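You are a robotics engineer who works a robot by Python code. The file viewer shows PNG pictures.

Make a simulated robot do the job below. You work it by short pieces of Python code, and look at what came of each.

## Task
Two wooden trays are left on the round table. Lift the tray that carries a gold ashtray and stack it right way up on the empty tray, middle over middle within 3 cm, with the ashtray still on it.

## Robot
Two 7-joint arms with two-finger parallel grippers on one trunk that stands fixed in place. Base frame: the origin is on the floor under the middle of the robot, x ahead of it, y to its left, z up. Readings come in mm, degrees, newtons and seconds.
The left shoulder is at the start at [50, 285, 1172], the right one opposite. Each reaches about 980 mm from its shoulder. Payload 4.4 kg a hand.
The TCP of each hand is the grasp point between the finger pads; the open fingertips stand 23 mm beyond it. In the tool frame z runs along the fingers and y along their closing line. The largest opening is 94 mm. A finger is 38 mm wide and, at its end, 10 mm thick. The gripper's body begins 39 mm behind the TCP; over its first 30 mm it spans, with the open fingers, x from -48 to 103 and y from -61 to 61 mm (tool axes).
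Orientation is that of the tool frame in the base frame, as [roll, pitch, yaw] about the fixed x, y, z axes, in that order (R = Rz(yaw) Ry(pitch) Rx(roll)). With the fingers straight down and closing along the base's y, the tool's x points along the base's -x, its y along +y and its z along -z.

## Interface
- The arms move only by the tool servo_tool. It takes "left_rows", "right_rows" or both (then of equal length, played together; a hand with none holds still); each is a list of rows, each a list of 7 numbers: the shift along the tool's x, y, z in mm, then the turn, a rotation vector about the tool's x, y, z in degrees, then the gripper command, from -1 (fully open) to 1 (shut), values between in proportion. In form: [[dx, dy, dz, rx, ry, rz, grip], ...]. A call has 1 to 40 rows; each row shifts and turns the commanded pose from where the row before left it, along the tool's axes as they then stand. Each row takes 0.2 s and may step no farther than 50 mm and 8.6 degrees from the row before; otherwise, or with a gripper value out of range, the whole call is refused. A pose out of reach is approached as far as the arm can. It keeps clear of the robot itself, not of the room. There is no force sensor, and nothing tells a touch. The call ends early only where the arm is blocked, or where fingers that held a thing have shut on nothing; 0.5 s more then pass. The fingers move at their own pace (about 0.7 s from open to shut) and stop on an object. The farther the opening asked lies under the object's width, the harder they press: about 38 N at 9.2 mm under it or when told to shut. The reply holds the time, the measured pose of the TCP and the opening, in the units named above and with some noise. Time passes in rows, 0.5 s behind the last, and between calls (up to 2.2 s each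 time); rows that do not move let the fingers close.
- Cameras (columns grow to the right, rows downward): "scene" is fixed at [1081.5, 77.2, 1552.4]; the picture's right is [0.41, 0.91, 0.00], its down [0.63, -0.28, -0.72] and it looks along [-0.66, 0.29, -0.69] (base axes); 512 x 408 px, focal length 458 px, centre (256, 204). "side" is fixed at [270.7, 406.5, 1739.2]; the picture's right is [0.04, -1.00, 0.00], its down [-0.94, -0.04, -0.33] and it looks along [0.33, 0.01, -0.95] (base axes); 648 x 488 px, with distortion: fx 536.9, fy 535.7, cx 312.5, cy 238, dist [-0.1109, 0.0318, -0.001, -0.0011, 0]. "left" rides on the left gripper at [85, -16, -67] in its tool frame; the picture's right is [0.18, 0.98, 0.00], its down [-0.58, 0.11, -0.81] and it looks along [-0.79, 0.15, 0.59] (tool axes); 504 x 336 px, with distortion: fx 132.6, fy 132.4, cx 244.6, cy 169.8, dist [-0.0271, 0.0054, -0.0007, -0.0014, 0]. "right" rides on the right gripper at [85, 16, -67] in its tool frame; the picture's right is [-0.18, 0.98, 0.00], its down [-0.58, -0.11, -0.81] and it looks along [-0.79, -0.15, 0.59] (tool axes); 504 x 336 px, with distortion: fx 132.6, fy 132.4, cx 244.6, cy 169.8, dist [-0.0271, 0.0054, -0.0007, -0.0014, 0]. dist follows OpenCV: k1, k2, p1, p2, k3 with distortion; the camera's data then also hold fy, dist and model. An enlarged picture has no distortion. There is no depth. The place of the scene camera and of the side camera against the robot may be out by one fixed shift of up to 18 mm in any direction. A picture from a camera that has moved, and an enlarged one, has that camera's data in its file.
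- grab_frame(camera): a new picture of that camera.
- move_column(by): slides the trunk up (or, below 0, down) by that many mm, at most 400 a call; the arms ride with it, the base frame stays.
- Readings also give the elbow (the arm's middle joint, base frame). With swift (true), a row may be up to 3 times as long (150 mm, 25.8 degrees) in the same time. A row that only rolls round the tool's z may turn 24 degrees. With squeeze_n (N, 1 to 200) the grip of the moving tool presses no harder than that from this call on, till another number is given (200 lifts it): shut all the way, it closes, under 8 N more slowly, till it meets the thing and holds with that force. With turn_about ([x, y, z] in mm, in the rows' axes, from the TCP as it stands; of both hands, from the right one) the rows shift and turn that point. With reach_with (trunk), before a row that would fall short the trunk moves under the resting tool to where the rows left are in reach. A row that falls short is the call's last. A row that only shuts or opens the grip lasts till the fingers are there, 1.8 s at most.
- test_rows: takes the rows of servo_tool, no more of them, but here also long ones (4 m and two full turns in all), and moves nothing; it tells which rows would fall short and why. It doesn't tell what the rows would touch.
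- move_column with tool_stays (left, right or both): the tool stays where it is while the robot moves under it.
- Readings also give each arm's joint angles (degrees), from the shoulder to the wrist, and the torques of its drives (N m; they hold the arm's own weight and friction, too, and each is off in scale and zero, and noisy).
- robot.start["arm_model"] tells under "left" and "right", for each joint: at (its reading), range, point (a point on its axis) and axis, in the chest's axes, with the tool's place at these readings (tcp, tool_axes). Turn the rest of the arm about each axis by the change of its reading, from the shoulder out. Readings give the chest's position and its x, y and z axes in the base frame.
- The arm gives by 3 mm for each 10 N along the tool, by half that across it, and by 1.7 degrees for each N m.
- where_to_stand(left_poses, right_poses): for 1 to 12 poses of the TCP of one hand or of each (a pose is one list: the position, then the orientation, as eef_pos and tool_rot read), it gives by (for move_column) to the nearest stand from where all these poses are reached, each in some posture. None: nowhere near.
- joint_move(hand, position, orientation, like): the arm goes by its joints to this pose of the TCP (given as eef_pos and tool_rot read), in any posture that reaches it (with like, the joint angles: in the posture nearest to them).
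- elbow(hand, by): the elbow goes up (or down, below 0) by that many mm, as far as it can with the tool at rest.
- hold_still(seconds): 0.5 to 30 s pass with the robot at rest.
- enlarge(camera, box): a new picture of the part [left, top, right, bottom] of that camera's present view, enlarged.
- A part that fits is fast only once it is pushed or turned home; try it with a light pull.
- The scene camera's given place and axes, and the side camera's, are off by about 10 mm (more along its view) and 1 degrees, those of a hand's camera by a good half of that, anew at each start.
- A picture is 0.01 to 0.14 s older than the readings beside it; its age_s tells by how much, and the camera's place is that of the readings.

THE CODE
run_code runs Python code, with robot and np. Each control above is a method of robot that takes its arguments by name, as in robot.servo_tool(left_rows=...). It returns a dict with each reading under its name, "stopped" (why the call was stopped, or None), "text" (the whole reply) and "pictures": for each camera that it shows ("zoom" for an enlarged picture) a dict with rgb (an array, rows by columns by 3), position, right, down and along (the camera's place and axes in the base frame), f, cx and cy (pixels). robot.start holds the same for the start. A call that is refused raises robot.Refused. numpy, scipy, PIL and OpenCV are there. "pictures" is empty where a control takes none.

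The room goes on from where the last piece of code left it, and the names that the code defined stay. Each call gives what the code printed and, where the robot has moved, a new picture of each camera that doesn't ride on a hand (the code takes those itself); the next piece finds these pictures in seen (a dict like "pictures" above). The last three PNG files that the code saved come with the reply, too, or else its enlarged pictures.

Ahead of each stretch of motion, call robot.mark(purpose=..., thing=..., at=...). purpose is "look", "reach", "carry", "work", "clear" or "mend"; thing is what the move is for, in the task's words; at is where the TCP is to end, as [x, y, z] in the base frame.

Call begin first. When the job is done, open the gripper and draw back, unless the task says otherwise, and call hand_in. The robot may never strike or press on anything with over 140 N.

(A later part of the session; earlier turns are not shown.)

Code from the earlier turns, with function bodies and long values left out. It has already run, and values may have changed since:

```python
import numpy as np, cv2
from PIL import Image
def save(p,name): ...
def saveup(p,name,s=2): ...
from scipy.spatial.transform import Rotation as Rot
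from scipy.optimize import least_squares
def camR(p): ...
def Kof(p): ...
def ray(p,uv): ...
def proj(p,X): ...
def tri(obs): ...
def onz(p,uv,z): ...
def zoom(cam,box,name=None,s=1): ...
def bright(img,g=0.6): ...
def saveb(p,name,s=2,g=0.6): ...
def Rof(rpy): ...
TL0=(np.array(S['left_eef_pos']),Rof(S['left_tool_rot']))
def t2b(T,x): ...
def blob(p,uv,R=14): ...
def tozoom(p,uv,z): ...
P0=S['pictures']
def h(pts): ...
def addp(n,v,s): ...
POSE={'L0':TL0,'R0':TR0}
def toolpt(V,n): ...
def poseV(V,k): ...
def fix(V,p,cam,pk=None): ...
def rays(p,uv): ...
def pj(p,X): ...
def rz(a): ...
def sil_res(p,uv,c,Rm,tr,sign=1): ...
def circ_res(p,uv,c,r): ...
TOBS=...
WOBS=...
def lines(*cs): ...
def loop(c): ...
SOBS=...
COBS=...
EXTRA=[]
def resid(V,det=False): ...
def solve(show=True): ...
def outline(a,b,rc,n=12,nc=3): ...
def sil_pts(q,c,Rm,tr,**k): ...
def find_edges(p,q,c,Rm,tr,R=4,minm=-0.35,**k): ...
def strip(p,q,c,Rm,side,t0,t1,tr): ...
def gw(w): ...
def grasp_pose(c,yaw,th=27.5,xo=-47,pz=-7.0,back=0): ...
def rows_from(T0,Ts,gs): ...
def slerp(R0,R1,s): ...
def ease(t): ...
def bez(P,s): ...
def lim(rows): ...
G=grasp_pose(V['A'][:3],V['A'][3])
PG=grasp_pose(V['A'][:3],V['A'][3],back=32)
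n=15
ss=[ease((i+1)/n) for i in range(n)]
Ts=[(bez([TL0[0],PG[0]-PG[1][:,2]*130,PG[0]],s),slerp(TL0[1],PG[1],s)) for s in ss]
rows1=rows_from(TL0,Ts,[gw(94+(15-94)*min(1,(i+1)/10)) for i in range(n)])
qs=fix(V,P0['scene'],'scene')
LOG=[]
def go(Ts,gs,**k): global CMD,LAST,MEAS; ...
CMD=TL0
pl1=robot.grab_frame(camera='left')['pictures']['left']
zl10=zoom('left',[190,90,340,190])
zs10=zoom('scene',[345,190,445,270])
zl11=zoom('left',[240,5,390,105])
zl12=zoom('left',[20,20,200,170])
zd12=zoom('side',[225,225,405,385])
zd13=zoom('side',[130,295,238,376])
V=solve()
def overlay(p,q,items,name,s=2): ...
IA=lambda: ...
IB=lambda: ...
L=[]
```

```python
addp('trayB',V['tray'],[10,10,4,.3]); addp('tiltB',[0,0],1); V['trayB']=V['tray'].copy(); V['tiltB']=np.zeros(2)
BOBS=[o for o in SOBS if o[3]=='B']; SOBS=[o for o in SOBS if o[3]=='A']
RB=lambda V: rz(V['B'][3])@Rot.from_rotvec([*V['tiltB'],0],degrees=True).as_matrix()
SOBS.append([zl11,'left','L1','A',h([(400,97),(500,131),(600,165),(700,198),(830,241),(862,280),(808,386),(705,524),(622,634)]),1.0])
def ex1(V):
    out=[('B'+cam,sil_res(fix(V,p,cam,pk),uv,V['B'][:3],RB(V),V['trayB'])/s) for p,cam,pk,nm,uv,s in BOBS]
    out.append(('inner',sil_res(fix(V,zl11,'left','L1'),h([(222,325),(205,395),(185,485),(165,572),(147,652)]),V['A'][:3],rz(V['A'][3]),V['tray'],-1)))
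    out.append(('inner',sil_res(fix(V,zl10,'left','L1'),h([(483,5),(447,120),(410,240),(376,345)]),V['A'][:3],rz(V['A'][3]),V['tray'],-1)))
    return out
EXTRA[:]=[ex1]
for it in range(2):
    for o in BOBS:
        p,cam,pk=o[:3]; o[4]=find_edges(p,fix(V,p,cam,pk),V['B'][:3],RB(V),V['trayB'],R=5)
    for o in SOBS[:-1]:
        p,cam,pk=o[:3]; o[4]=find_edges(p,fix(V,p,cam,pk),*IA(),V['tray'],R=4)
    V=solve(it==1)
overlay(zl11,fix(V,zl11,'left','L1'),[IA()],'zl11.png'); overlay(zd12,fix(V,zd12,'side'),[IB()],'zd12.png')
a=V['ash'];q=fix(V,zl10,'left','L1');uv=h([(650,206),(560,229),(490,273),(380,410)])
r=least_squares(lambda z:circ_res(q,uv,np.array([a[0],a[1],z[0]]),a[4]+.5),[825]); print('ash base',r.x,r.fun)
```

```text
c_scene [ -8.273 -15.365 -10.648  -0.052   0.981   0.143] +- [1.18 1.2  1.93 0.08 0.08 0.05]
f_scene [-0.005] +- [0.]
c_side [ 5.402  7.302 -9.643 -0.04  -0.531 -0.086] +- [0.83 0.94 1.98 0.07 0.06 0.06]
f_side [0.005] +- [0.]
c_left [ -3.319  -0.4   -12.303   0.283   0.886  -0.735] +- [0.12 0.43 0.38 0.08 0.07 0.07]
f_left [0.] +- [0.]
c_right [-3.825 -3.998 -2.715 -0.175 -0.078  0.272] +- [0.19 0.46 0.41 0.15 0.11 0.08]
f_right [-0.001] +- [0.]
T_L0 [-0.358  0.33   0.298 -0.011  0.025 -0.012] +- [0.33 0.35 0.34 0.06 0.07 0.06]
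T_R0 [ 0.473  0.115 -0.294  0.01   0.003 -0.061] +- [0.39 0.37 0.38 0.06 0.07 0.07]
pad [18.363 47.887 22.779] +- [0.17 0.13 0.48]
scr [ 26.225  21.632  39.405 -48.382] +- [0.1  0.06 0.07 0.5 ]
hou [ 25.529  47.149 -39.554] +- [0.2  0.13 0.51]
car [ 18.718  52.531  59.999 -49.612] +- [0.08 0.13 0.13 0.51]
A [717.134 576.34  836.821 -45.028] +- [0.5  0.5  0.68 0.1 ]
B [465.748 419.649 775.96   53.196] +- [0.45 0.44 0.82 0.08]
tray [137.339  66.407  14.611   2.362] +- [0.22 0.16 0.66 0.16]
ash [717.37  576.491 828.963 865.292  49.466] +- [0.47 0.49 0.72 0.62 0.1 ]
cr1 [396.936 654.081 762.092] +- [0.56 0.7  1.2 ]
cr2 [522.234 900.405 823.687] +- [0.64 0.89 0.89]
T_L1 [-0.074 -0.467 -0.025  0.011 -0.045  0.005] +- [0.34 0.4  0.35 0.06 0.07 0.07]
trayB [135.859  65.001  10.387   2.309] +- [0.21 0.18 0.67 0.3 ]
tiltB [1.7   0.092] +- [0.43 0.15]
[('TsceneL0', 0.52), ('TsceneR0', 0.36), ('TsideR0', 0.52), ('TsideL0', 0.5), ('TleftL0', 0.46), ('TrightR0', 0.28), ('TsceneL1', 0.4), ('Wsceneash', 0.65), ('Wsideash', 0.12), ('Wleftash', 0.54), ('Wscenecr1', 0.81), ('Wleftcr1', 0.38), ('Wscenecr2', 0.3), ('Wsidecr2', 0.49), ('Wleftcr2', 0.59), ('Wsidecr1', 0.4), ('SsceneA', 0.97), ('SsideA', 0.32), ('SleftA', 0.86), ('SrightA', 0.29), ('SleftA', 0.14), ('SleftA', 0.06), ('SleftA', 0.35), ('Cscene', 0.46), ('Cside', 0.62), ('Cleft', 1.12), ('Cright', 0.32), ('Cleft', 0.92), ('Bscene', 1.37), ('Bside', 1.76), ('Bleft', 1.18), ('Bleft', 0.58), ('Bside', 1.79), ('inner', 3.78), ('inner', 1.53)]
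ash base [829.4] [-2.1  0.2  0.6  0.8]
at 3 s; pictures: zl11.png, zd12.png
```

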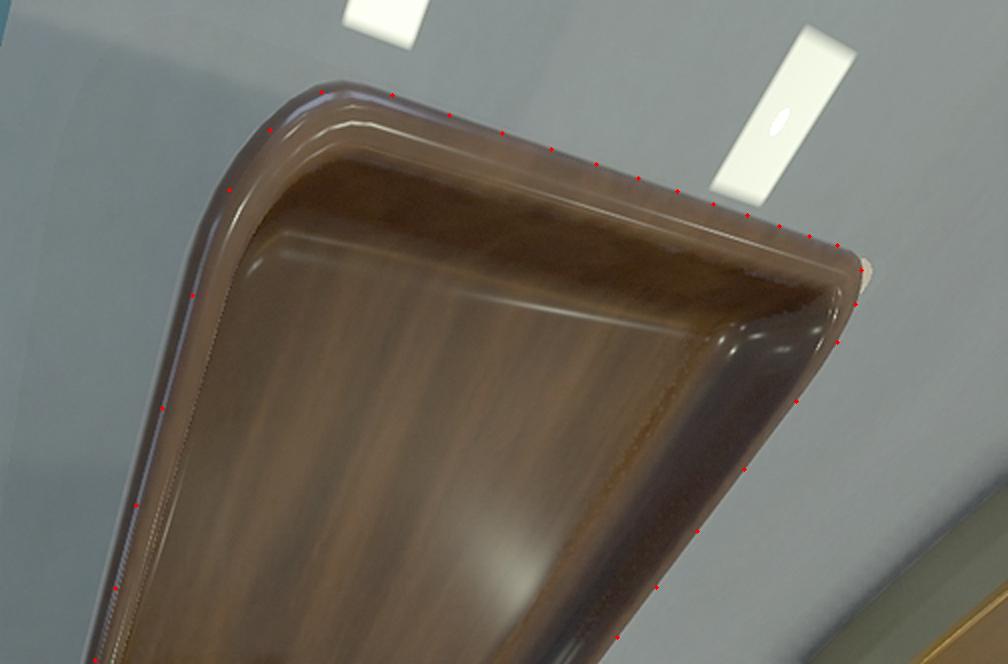

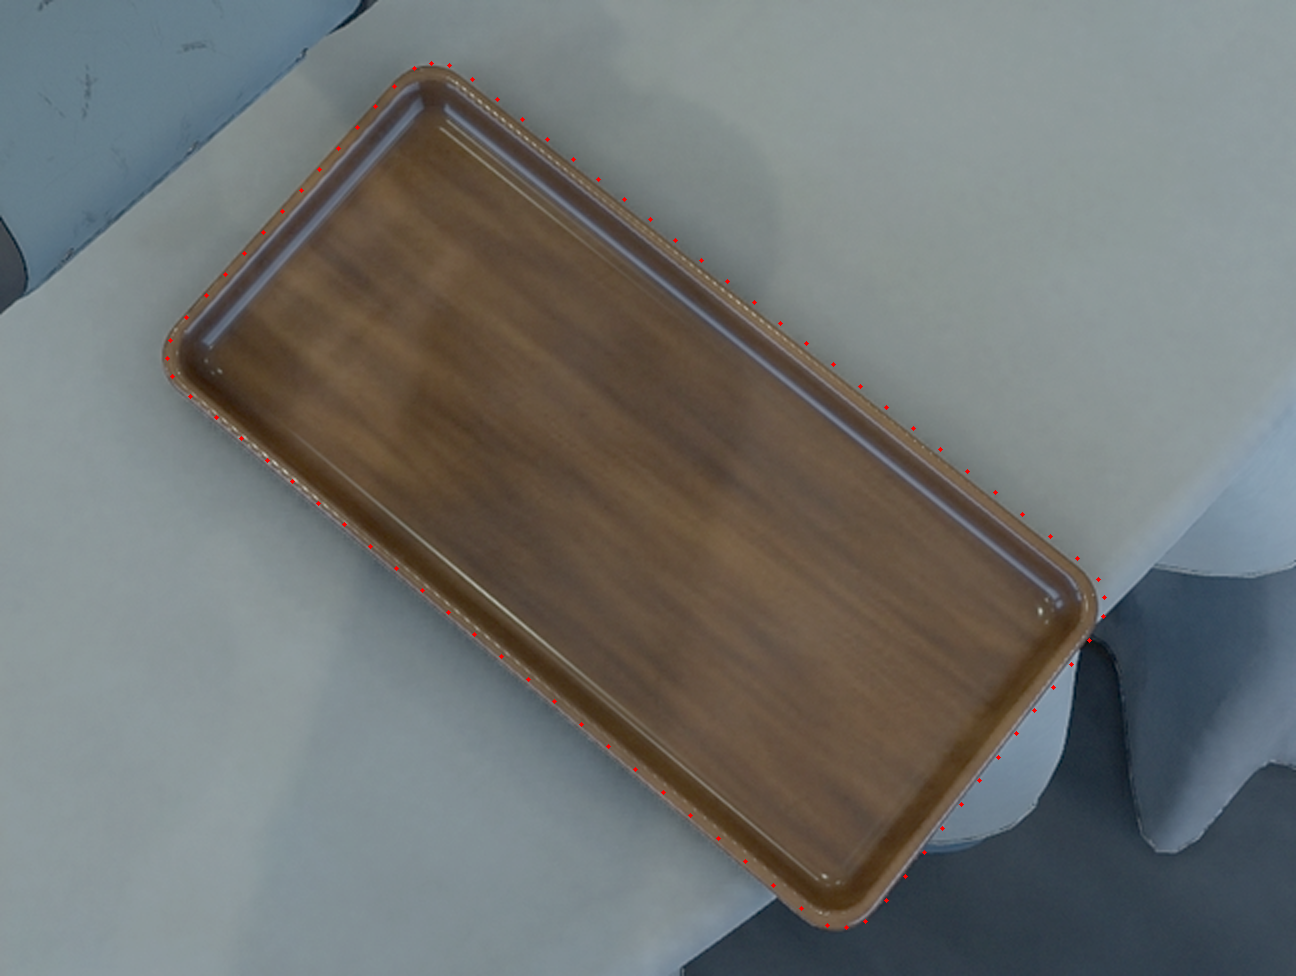

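```python
G=grasp_pose(V['A'][:3],V['A'][3],th=29.5,xo=-45,pz=-7.4)
print(G[0],CMD[1].T@(G[0]-CMD[0]))
robot.mark(purpose='reach',thing='tray that carries the gold ashtray',at=[float(v) for v in G[0]])
n=6; ss=[ease((i+1)/n) for i in range(n)]
Ts=[(bez([CMD[0],G[0]-G[1][:,2]*22,G[0]-G[1][:,2]*11,G[0]],s),slerp(CMD[1],G[1],min(1,1.5*s))) for s in ss]
r=go(Ts,[gw(11)]*n)
def newpose(k):
    POSE[k]=MEAS; V['T_'+k]=np.zeros(6)
newpose('L2')
zl20=zoom('left',[205,100,295,160]); overlay(zl20,fix(V,zl20,'left','L2'),[IA()],'zl20.png')
zs20=zoom('scene',[350,215,435,283]); saveb(zs20,'zs20.png')
```

```text
[635.  557.9 849.4] [-0.5  0.7 35.3]
{'stopped': None, 't': 4.8, 'left_eef_pos': [634.3, 557.2, 849.5], 'left_tool_rot': [150.7, 0.1, 135.0], 'left_grip_width': 10.5, 'left_joint angles': [-64.3, 131.6, 21.5, 91.9, 68.4, -40.5, 12.0], 'left_joint torques': [24.29, 9.53, 6.73, -3.5, -0.54, 0.08, -0.1], 'left_elbow': [314.0, 595.7, 1277.3], "left joints allow a turn about the tool's z of": [190.0, -160.0], 'chest position': [0.8, 1.0, 1171.0]}
err [-0.7 -0.7  0.1] [ 0.2 -0.1 -0.1]
at 5 s; pictures: scene, side, zl20.png, zs20.png
```

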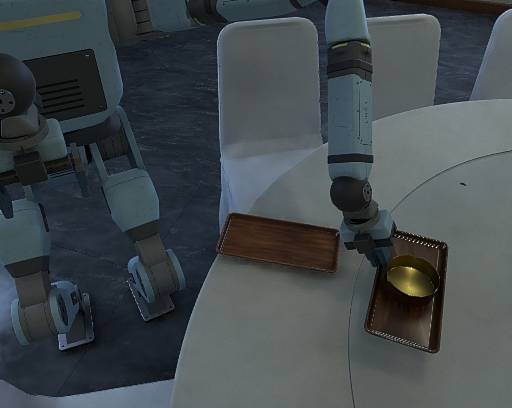

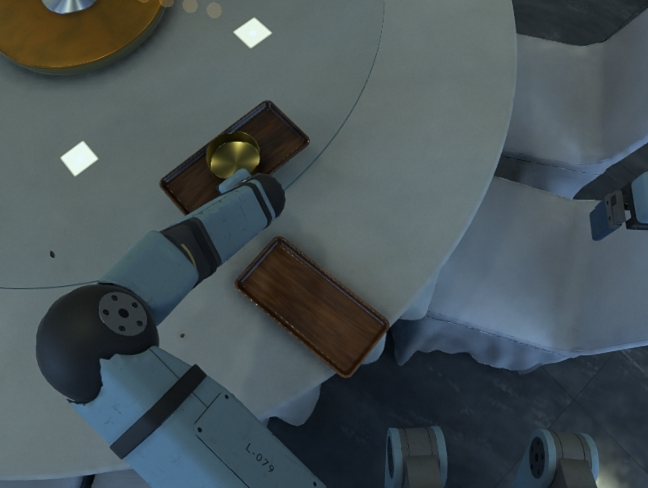

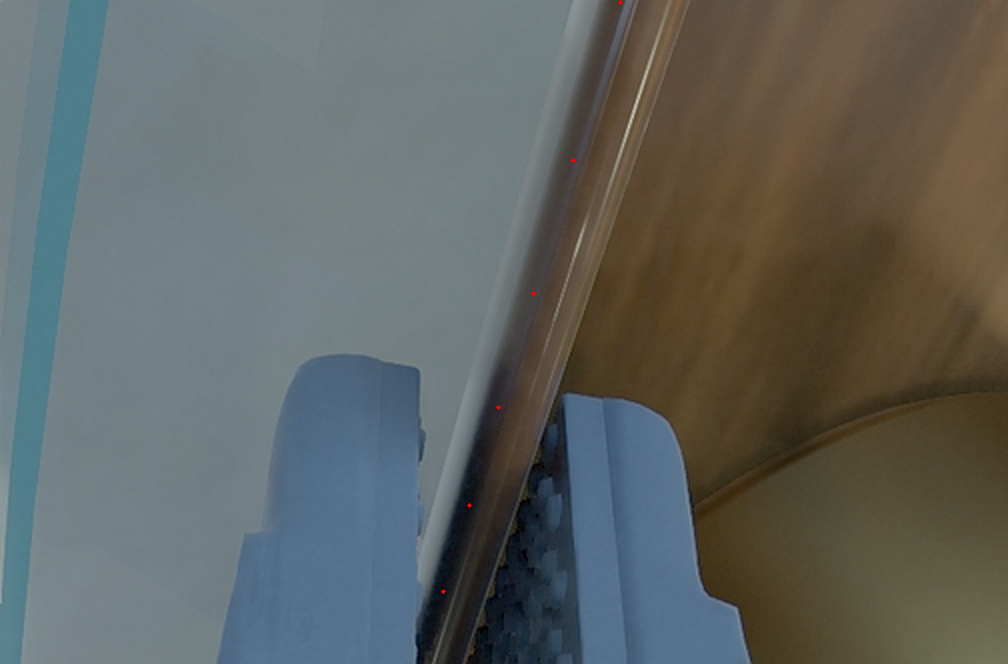

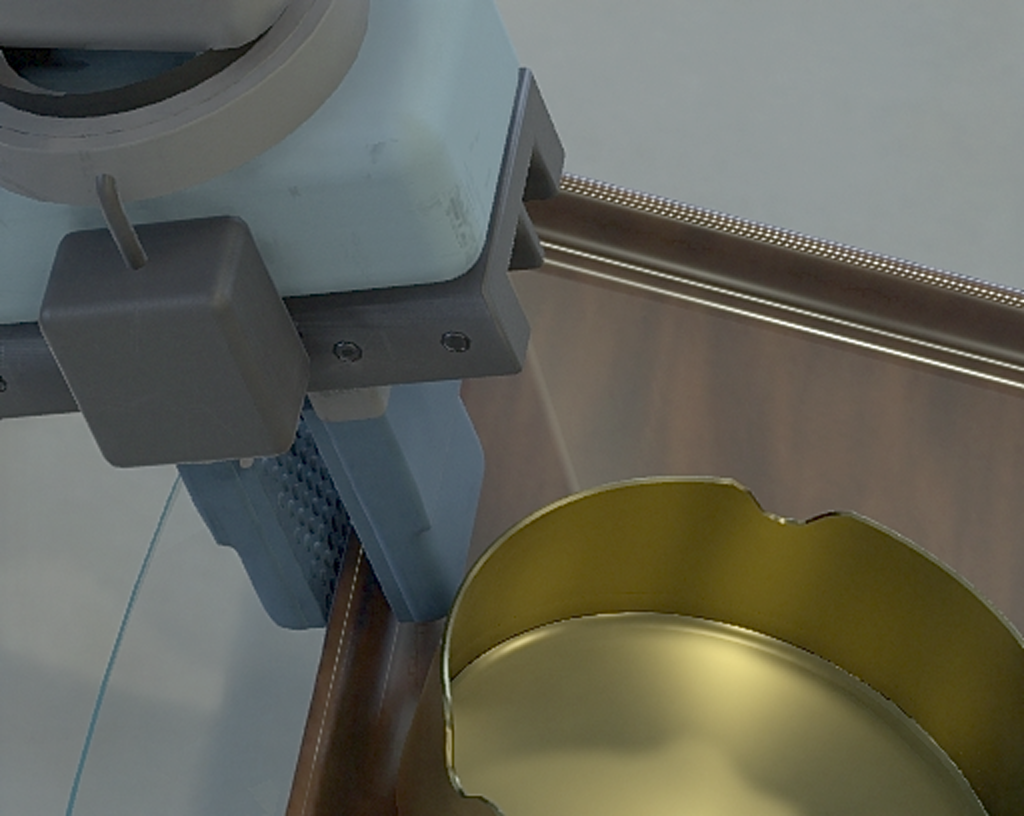

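```python
ref_l=zoom('left',[225,0,435,140]); ref_s=zoom('scene',[340,215,490,365])
r=go([CMD],[1.0])
newpose('L3')
def fit_tray(views,c0,R0,Rs=(9,4,3)):
    x=np.zeros(6)
    mk=lambda x:(c0+x[:3],R0@Rot.from_rotvec(x[3:],degrees=True).as_matrix())
    for R in Rs:
        E=[find_edges(p,q,*mk(x),V['tray'],R=R,n=24) for p,q in views]
        f=lambda x:np.concatenate([sil_res(q,e,*mk(x),V['tray']) for (p,q),e in zip(views,E) if len(e)]+[x/20])
        s=least_squares(f,x,loss='soft_l1'); x=s.x
    c,Rm=mk(x); print('n',[len(e) for e in E],'rms',round(float(np.sqrt((s.fun**2).mean())),2),'c',c,'rpy',Rot.from_matrix(Rm).as_euler('xyz',degrees=True)); return c,Rm
T2=fit_tray([(ref_l,fix(V,ref_l,'left','L2')),(ref_s,fix(V,ref_s,'scene'))],*IA())
a_l=zoom('left',[225,0,435,140]); a_s=zoom('scene',[340,215,490,365])
T3=fit_tray([(a_l,fix(V,a_l,'left','L3')),(a_s,fix(V,a_s,'scene'))],*IA())
overlay(a_l,fix(V,a_l,'left','L3'),[T3],'a_l.png'); overlay(a_s,fix(V,a_s,'scene'),[T3],'a_s.png')
zl21=zoom('left',[205,100,295,160]); saveb(zl21,'zl21.png')
```

```text
{'stopped': None, 't': 5.5, 'left_eef_pos': [634.8, 557.7, 849.6], 'left_tool_rot': [150.0, -0.1, 135.0], 'left_grip_width': 4.0, 'left_joint angles': [-64.4, 131.7, 21.4, 92.0, 67.1, -40.7, 13.0], 'left_joint torques': [24.03, 7.64, 6.37, -3.41, -0.22, 0.18, -0.03], 'left_elbow': [314.5, 592.6, 1277.7], "left joints allow a turn about the tool's z of": [190.0, -160.0], 'chest position': [0.8, 0.9, 1171.0]}
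err [-0.2 -0.2  0.2] [-0.5  0.1  0. ]
n [43, 105] rms 0.69 c [717.2 576.4 836.4] rpy [  0.3  -0.3 -45.1]
n [43, 107] rms 0.65 c [717.  576.6 835.7] rpy [  1.5  -0.1 -45. ]
at 6 s; pictures: scene, side, a_l.png, a_s.png, zl21.png
```

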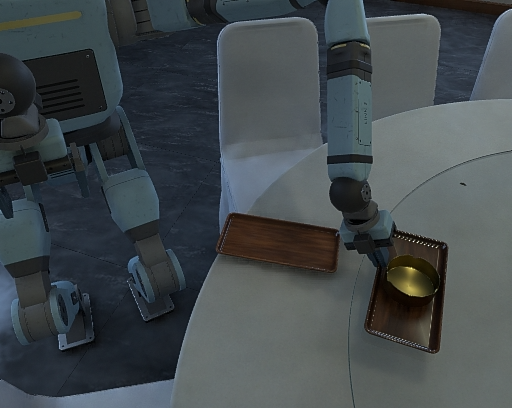

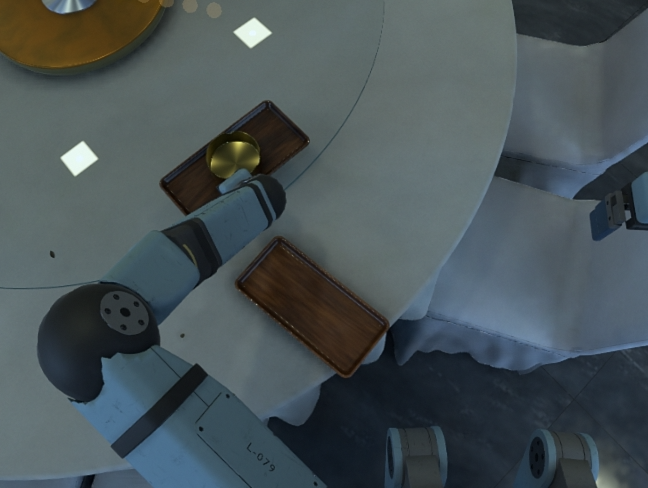

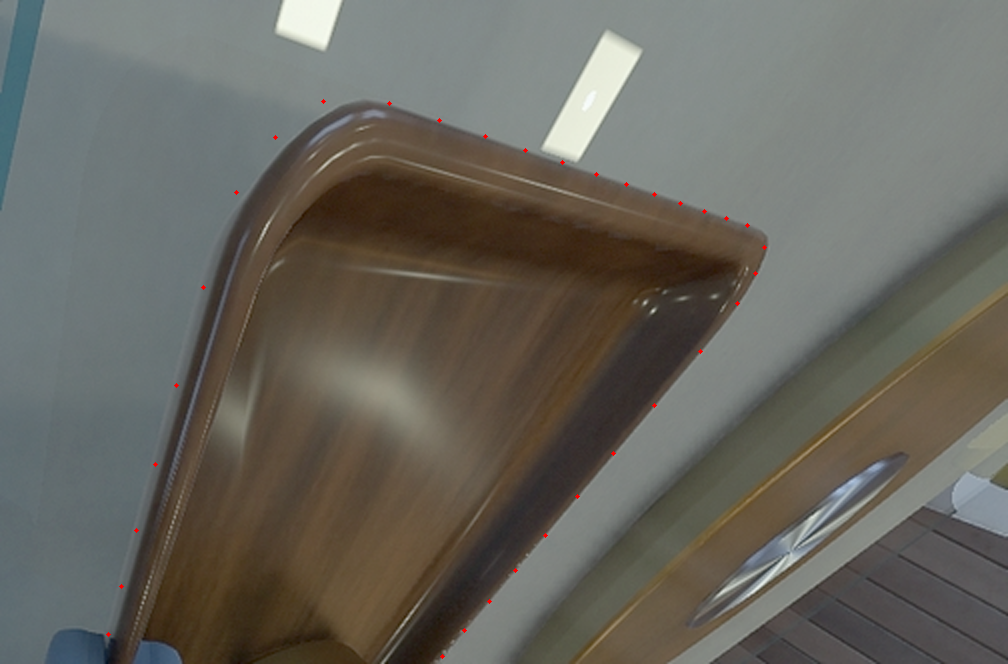

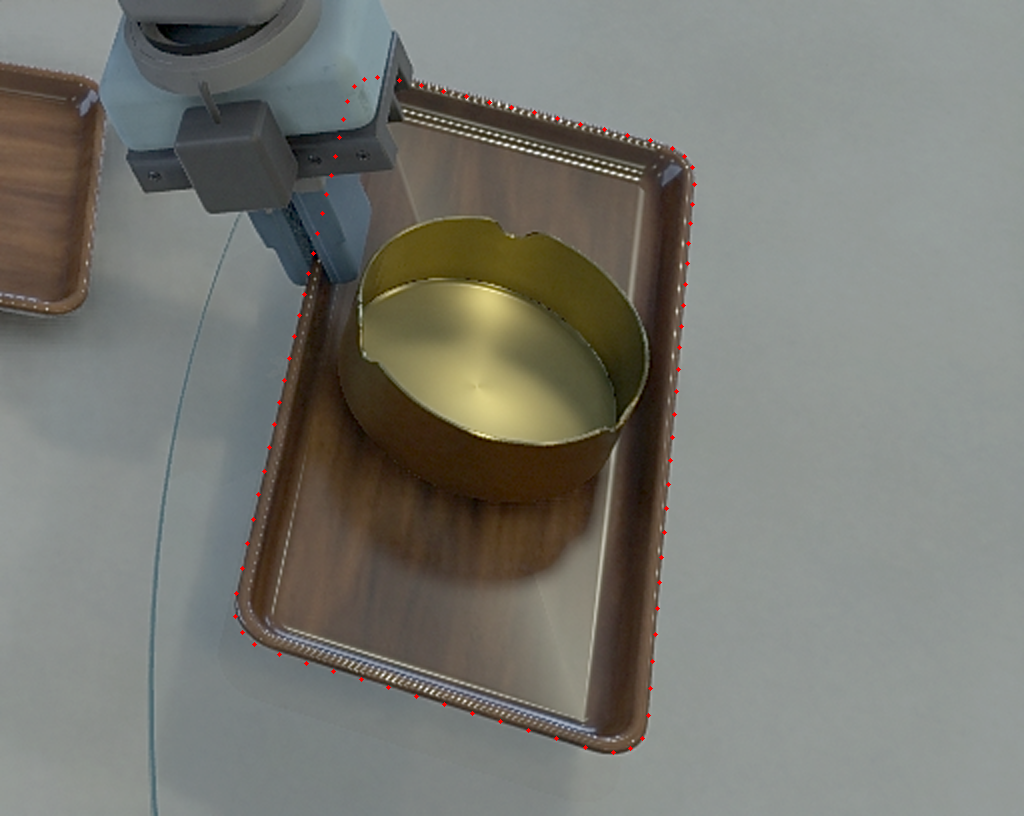

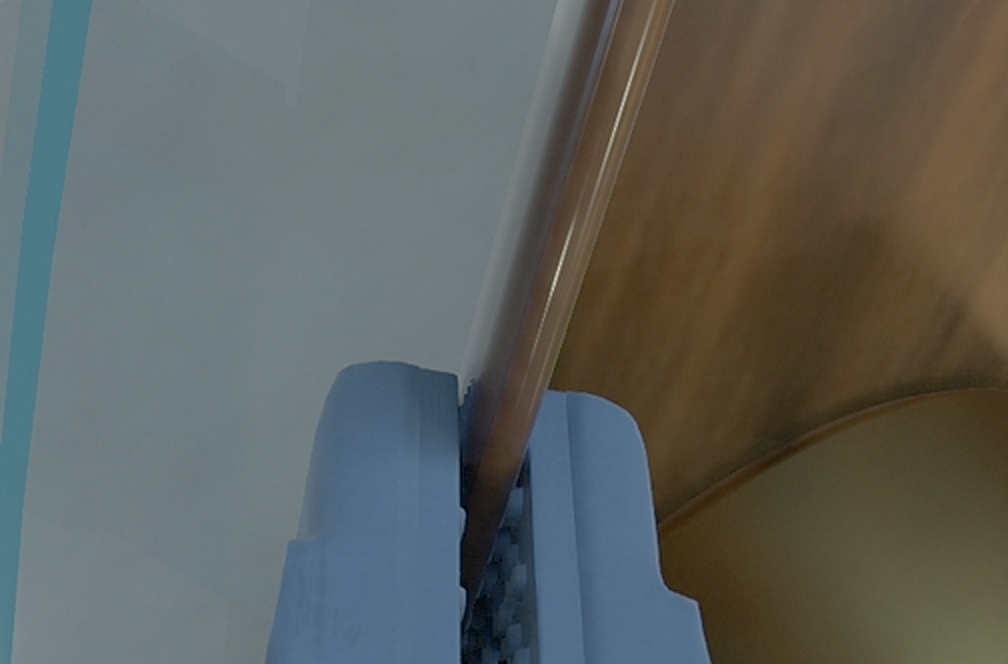

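```python
PL=grasp_pose(V['B'][:3]+[0,0,12],V['B'][3]-180,th=29.5,xo=-45,pz=-7.4)
robot.mark(purpose='carry',thing='tray that carries the gold ashtray',at=[float(v) for v in PL[0]])
n=5; p0=CMD[0].copy()
r=go([(p0+[0,0,20*ease((i+1)/n)],CMD[1]) for i in range(n)],[1.0]*n)
newpose('L4')
def carry_along(T,H0,H1): M=H1[1]@H0[1].T; return (H1[0]+M@(T[0]-H0[0]),M@T[1])
b_l=zoom('left',[225,0,435,140]); b_s=zoom('scene',[340,215,490,365]); b_d=zoom('side',[145,85,325,240])
T4=fit_tray([(b_l,fix(V,b_l,'left','L4')),(b_s,fix(V,b_s,'scene')),(b_d,fix(V,b_d,'side'))],*carry_along(IA(),POSE['L3'],MEAS),Rs=(12,6,3))
overlay(b_l,fix(V,b_l,'left','L4'),[T4],'a_l.png'); overlay(b_s,fix(V,b_s,'scene'),[T4],'a_s.png')
zl22=zoom('left',[205,100,295,160]); saveb(zl22,'zl21.png')
```

```text
{'stopped': None, 't': 6.8, 'left_eef_pos': [635.6, 557.8, 868.0], 'left_tool_rot': [150.5, 0.0, 135.1], 'left_grip_width': 5.8, 'left_joint angles': [-61.7, 131.1, 21.0, 93.1, 69.4, -41.7, 10.6], 'left_joint torques': [25.21, 8.32, 7.06, -3.4, -0.54, -0.18, -0.21], 'left_elbow': [305.3, 597.4, 1288.3], "left joints allow a turn about the tool's z of": [190.0, -160.0], 'chest position': [1.2, 1.2, 1171.0]}
err [ 0.6 -0.1 -1.4] [ 0.   0.1 -0.1]
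n [46, 107, 82] rms 0.54 c [720.  580.1 837. ] rpy [  0.8  -0.3 -46.3]
at 7 s; pictures: scene, side, a_l.png, a_s.png, zl21.png
```

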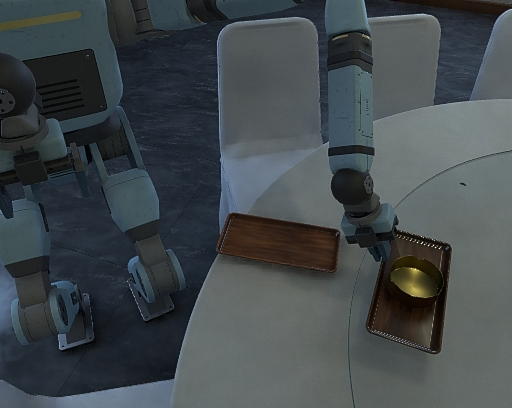

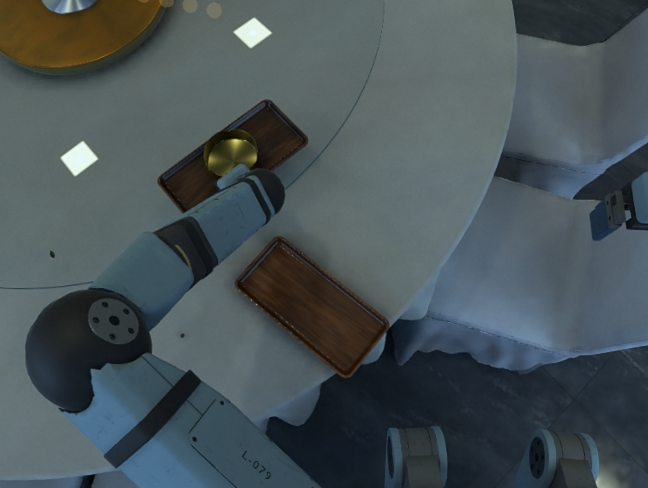

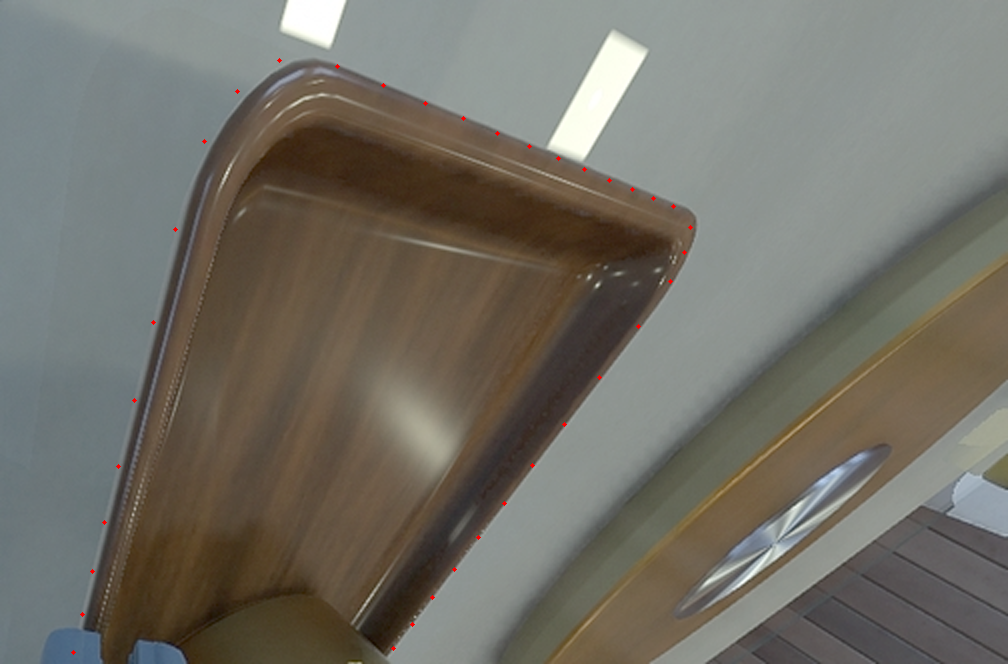

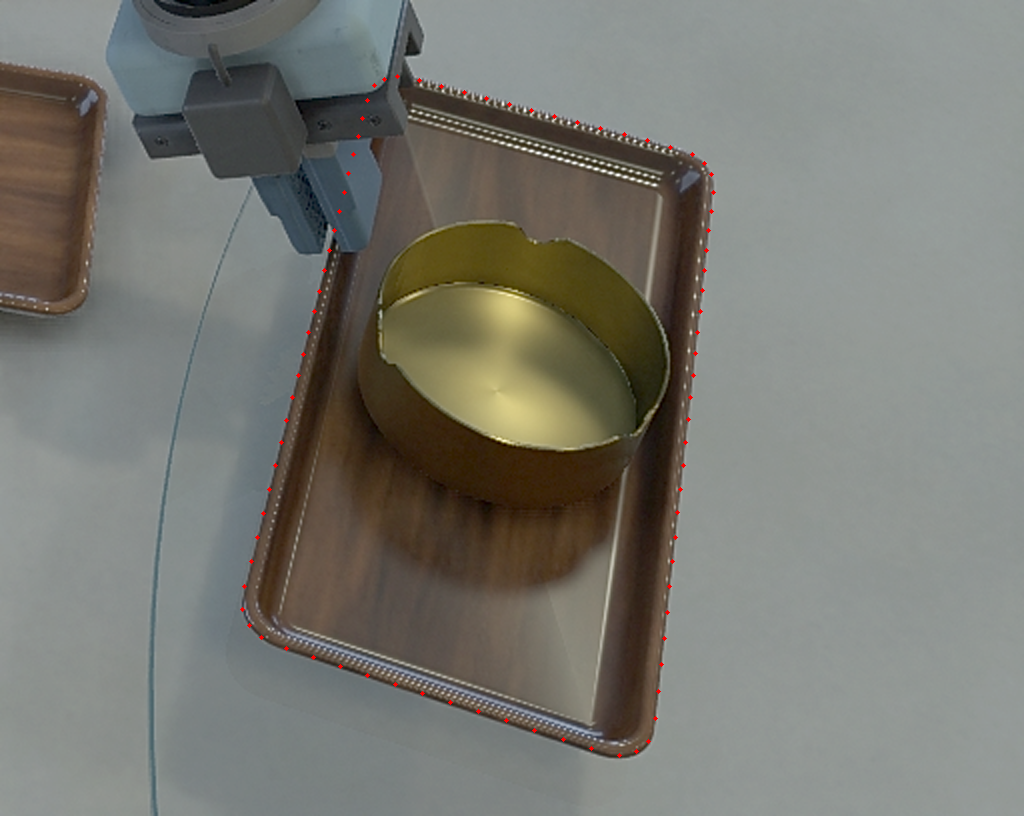

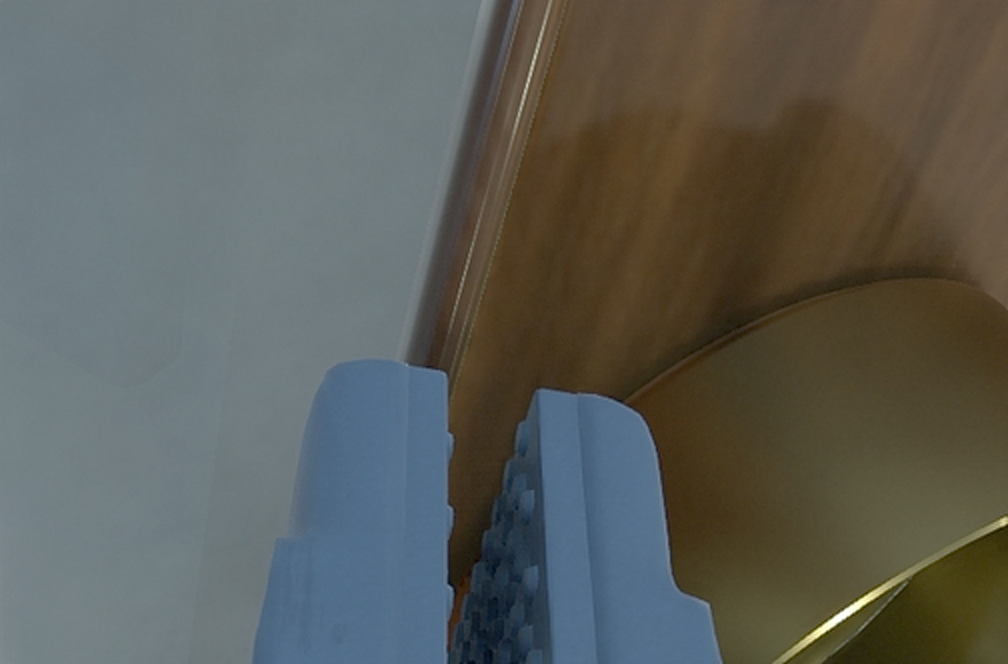

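```python
for r in LOG[-3:]: print(r['text'],'\n')
zl23=zoom('left',[205,100,295,160]); saveb(zl23,'zl21.png')
zs23=zoom('scene',[350,215,435,283]); saveb(zs23,'zs20.png')
```

```text
t: 4.8
left_eef_pos: [634.3, 557.2, 849.5]
left_tool_rot: [150.7, 0.1, 135.0]
left_grip_width: 10.5
left_joint angles: [-64.3, 131.6, 21.5, 91.9, 68.4, -40.5, 12.0]
left_joint torques: [24.29, 9.53, 6.73, -3.5, -0.54, 0.08, -0.1]
left_elbow: [314.0, 595.7, 1277.3]
right_eef_pos: [510.2, 0.9, 1132.3]
right_tool_rot: [-180.0, 0.0, -179.9]
right_grip_width: 94.0
right_joint angles: [88.8, 15.1, -71.5, 100.3, -87.8, 108.1, -94.6]
right_joint torques: [23.7, 0.06, 10.69, -1.1, 0.33, 0.35, -0.55]
right_elbow: [462.1, -376.0, 1168.2]
left joints allow a turn about the tool's z of: [190.0, -160.0]
trunk travel left (down, up): [-251.0, 313.0]
chest position: [0.8, 1.0, 1171.0]
chest axes: [[1.0, 0.0, 0.0002], [0.0, 1.0, 0.0001], [-0.0002, -0.0001, 1.0]] 

t: 5.5
left_eef_pos: [634.8, 557.7, 849.6]
left_tool_rot: [150.0, -0.1, 135.0]
left_grip_width: 4.0
left_joint angles: [-64.4, 131.7, 21.4, 92.0, 67.1, -40.7, 13.0]
left_joint torques: [24.03, 7.64, 6.37, -3.41, -0.22, 0.18, -0.03]
left_elbow: [314.5, 592.6, 1277.7]
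right_eef_pos: [510.2, 0.9, 1132.2]
right_tool_rot: [-180.0, 0.0, -179.9]
right_grip_width: 94.0
right_joint angles: [88.8, 15.1, -71.6, 100.3, -87.8, 108.0, -94.6]
right_joint torques: [24.21, -0.3, 11.28, -1.19, 0.51, 0.39, -0.49]
right_elbow: [462.1, -376.0, 1168.2]
left joints allow a turn about the tool's z of: [190.0, -160.0]
trunk travel left (down, up): [-251.0, 313.0]
chest position: [0.8, 0.9, 1171.0]
chest axes: [[1.0, 0.0, 0.0002], [0.0, 1.0, 0.0002], [-0.0002, -0.0002, 1.0]] 

t: 6.8
left_eef_pos: [635.6, 557.8, 868.0]
left_tool_rot: [150.5, 0.0, 135.1]
left_grip_width: 5.8
left_joint angles: [-61.7, 131.1, 21.0, 93.1, 69.4, -41.7, 10.6]
left_joint torques: [25.21, 8.32, 7.06, -3.4, -0.54, -0.18, -0.21]
left_elbow: [305.3, 597.4, 1288.3]
right_eef_pos: [510.6, 1.2, 1132.0]
right_tool_rot: [-180.0, 0.0, -179.9]
right_grip_width: 94.0
right_joint angles: [88.8, 15.1, -71.6, 100.3, -87.8, 108.0, -94.6]
right_joint torques: [23.36, 0.0, 11.84, -0.87, 0.42, 0.4, -0.67]
right_elbow: [462.1, -376.0, 1168.2]
left joints allow a turn about the tool's z of: [190.0, -160.0]
trunk travel left (down, up): [-251.0, 313.0]
chest position: [1.2, 1.2, 1171.0]
chest axes: [[1.0, 0.0, -0.0002], [0.0, 1.0, -0.0001], [0.0002, 0.0001, 1.0]]
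at 7 s; pictures: zl21.png, zs20.png
```

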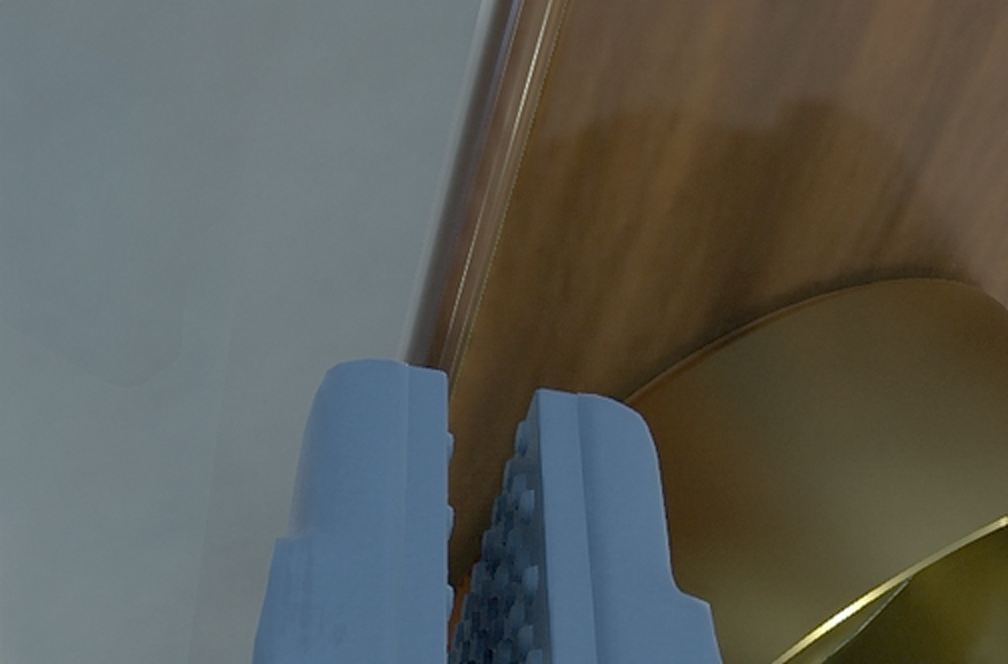

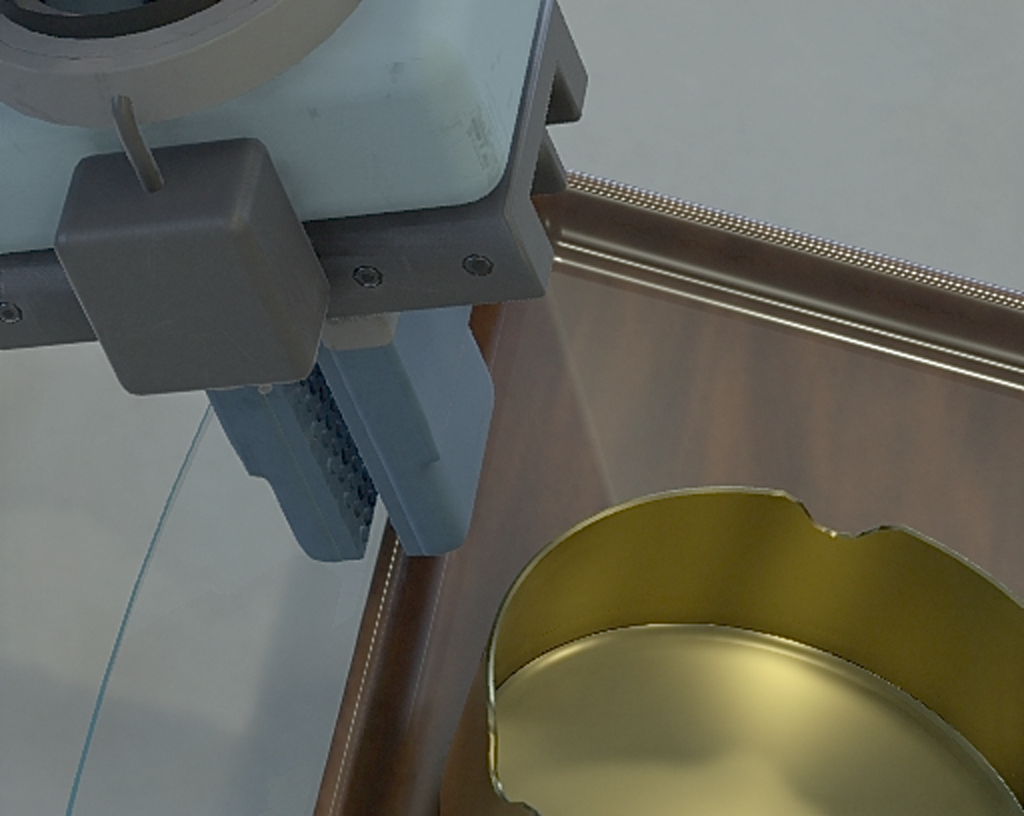

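```python
print(b_l['age_s'],b_s['age_s'],zl22['age_s'],zl23['age_s'],zl22['position'],zl23['position'])
r=robot.hold_still(seconds=0.5); print(r['text'])
zl24=zoom('left',[205,100,295,160]); saveb(zl24,'zl21.png')
```

```text
0.037 0.103 0.037 0.037 [543.1 585.  919.5] [543.1 585.  919.5]
t: 7.3
left_eef_pos: [635.6, 557.8, 868.1]
left_tool_rot: [150.5, 0.0, 135.1]
left_grip_width: 0.0
left_joint angles: [-61.7, 131.1, 21.0, 93.1, 69.4, -41.7, 10.6]
left_joint torques: [24.57, 9.56, 7.12, -4.2, -0.39, -0.14, -0.2]
left_elbow: [305.3, 597.4, 1288.3]
right_eef_pos: [510.5, 1.1, 1132.0]
right_tool_rot: [-180.0, 0.0, -179.9]
right_grip_width: 94.0
right_joint angles: [88.8, 15.1, -71.5, 100.3, -87.8, 108.1, -94.6]
right_joint torques: [23.93, 0.44, 11.58, -0.98, 0.37, 0.43, -0.47]
right_elbow: [462.1, -376.0, 1168.2]
trunk travel left (down, up): [-251.0, 313.0]
chest position: [1.1, 1.1, 1171.0]
chest axes: [[1.0, 0.0, -0.0001], [0.0, 1.0, 0.0], [0.0001, 0.0, 1.0]]
at 7 s; pictures: scene, side, zl21.png
```

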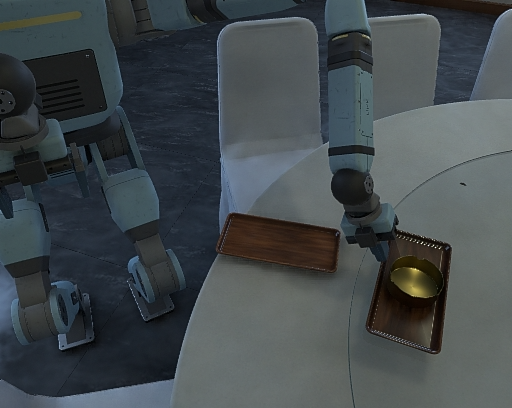

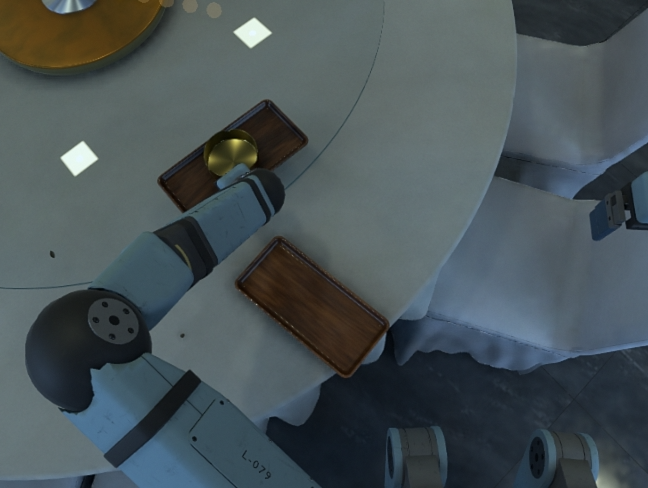

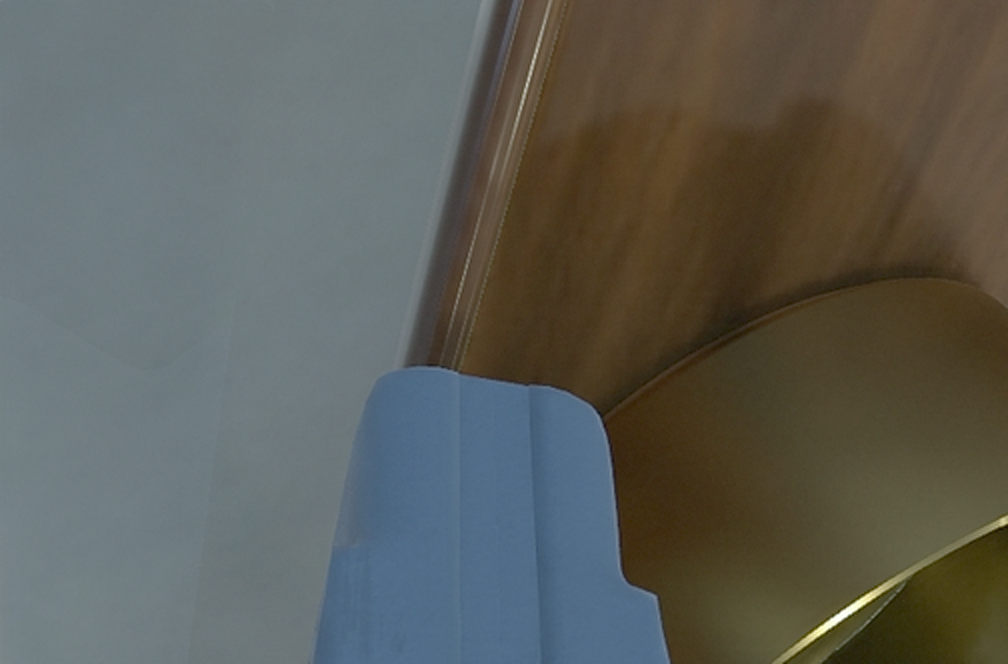

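```python
MEAS=(np.array(r['left_eef_pos']),Rof(r['left_tool_rot'])); newpose('L5')
c_l=zoom('left',[225,0,435,140]); c_s=zoom('scene',[340,215,490,365]); c_d=zoom('side',[145,85,325,240])
views=[(c_l,fix(V,c_l,'left','L5')),(c_s,fix(V,c_s,'scene')),(c_d,fix(V,c_d,'side'))]
T5=fit_tray(views,*T4,Rs=(4,3))
E=[find_edges(p,q,*T5,V['tray'],R=3,n=24) for p,q in views]; zA=V['A'][2]
s=least_squares(lambda x:np.concatenate([sil_res(q,e,np.array([x[0],x[1],zA]),rz(x[2]),V['tray']) for (p,q),e in zip(views,E)]),[720,580,-46],loss='soft_l1'); print(np.round(s.x,2).tolist(),np.sqrt((s.fun**2).mean()))
A2=np.array([s.x[0],s.x[1],zA,s.x[2]])
print('inner sil now',sil_res(fix(V,zl24,'left','L5'),h([(570,3),(516,187),(463,368)]),A2[:3],rz(A2[3]),V['tray'],-1))
print('inner sil before',sil_res(fix(V,zl20,'left','L2'),h([(690,3),(625,195),(562,390)]),*IA(),V['tray'],-1))
print('inner sil shut',sil_res(fix(V,zl21,'left','L3'),h([(674,3),(612,195),(550,385)]),*IA(),V['tray'],-1))
d8=zoom('side',[180,115,288,196]); saveb(d8,'zd8.png')
s8=zoom('scene',[370,245,455,313]); saveb(s8,'zs8.png')
zl25=zoom('left',[255,0,339,56]); saveb(zl25,'zl25.png')
```

```text
n [46, 109, 79] rms 0.58 c [720.  580.2 837. ] rpy [  0.7  -0.4 -46.3]
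[720.35, 580.26, -46.27] 0.7110703737941337
inner sil now [-2.8 -2.6 -2.3]
inner sil before [5.3 5.  3.1]
inner sil shut [2.6 1.8 1.3]
at 7 s; pictures: zd8.png, zs8.png, zl25.png
```

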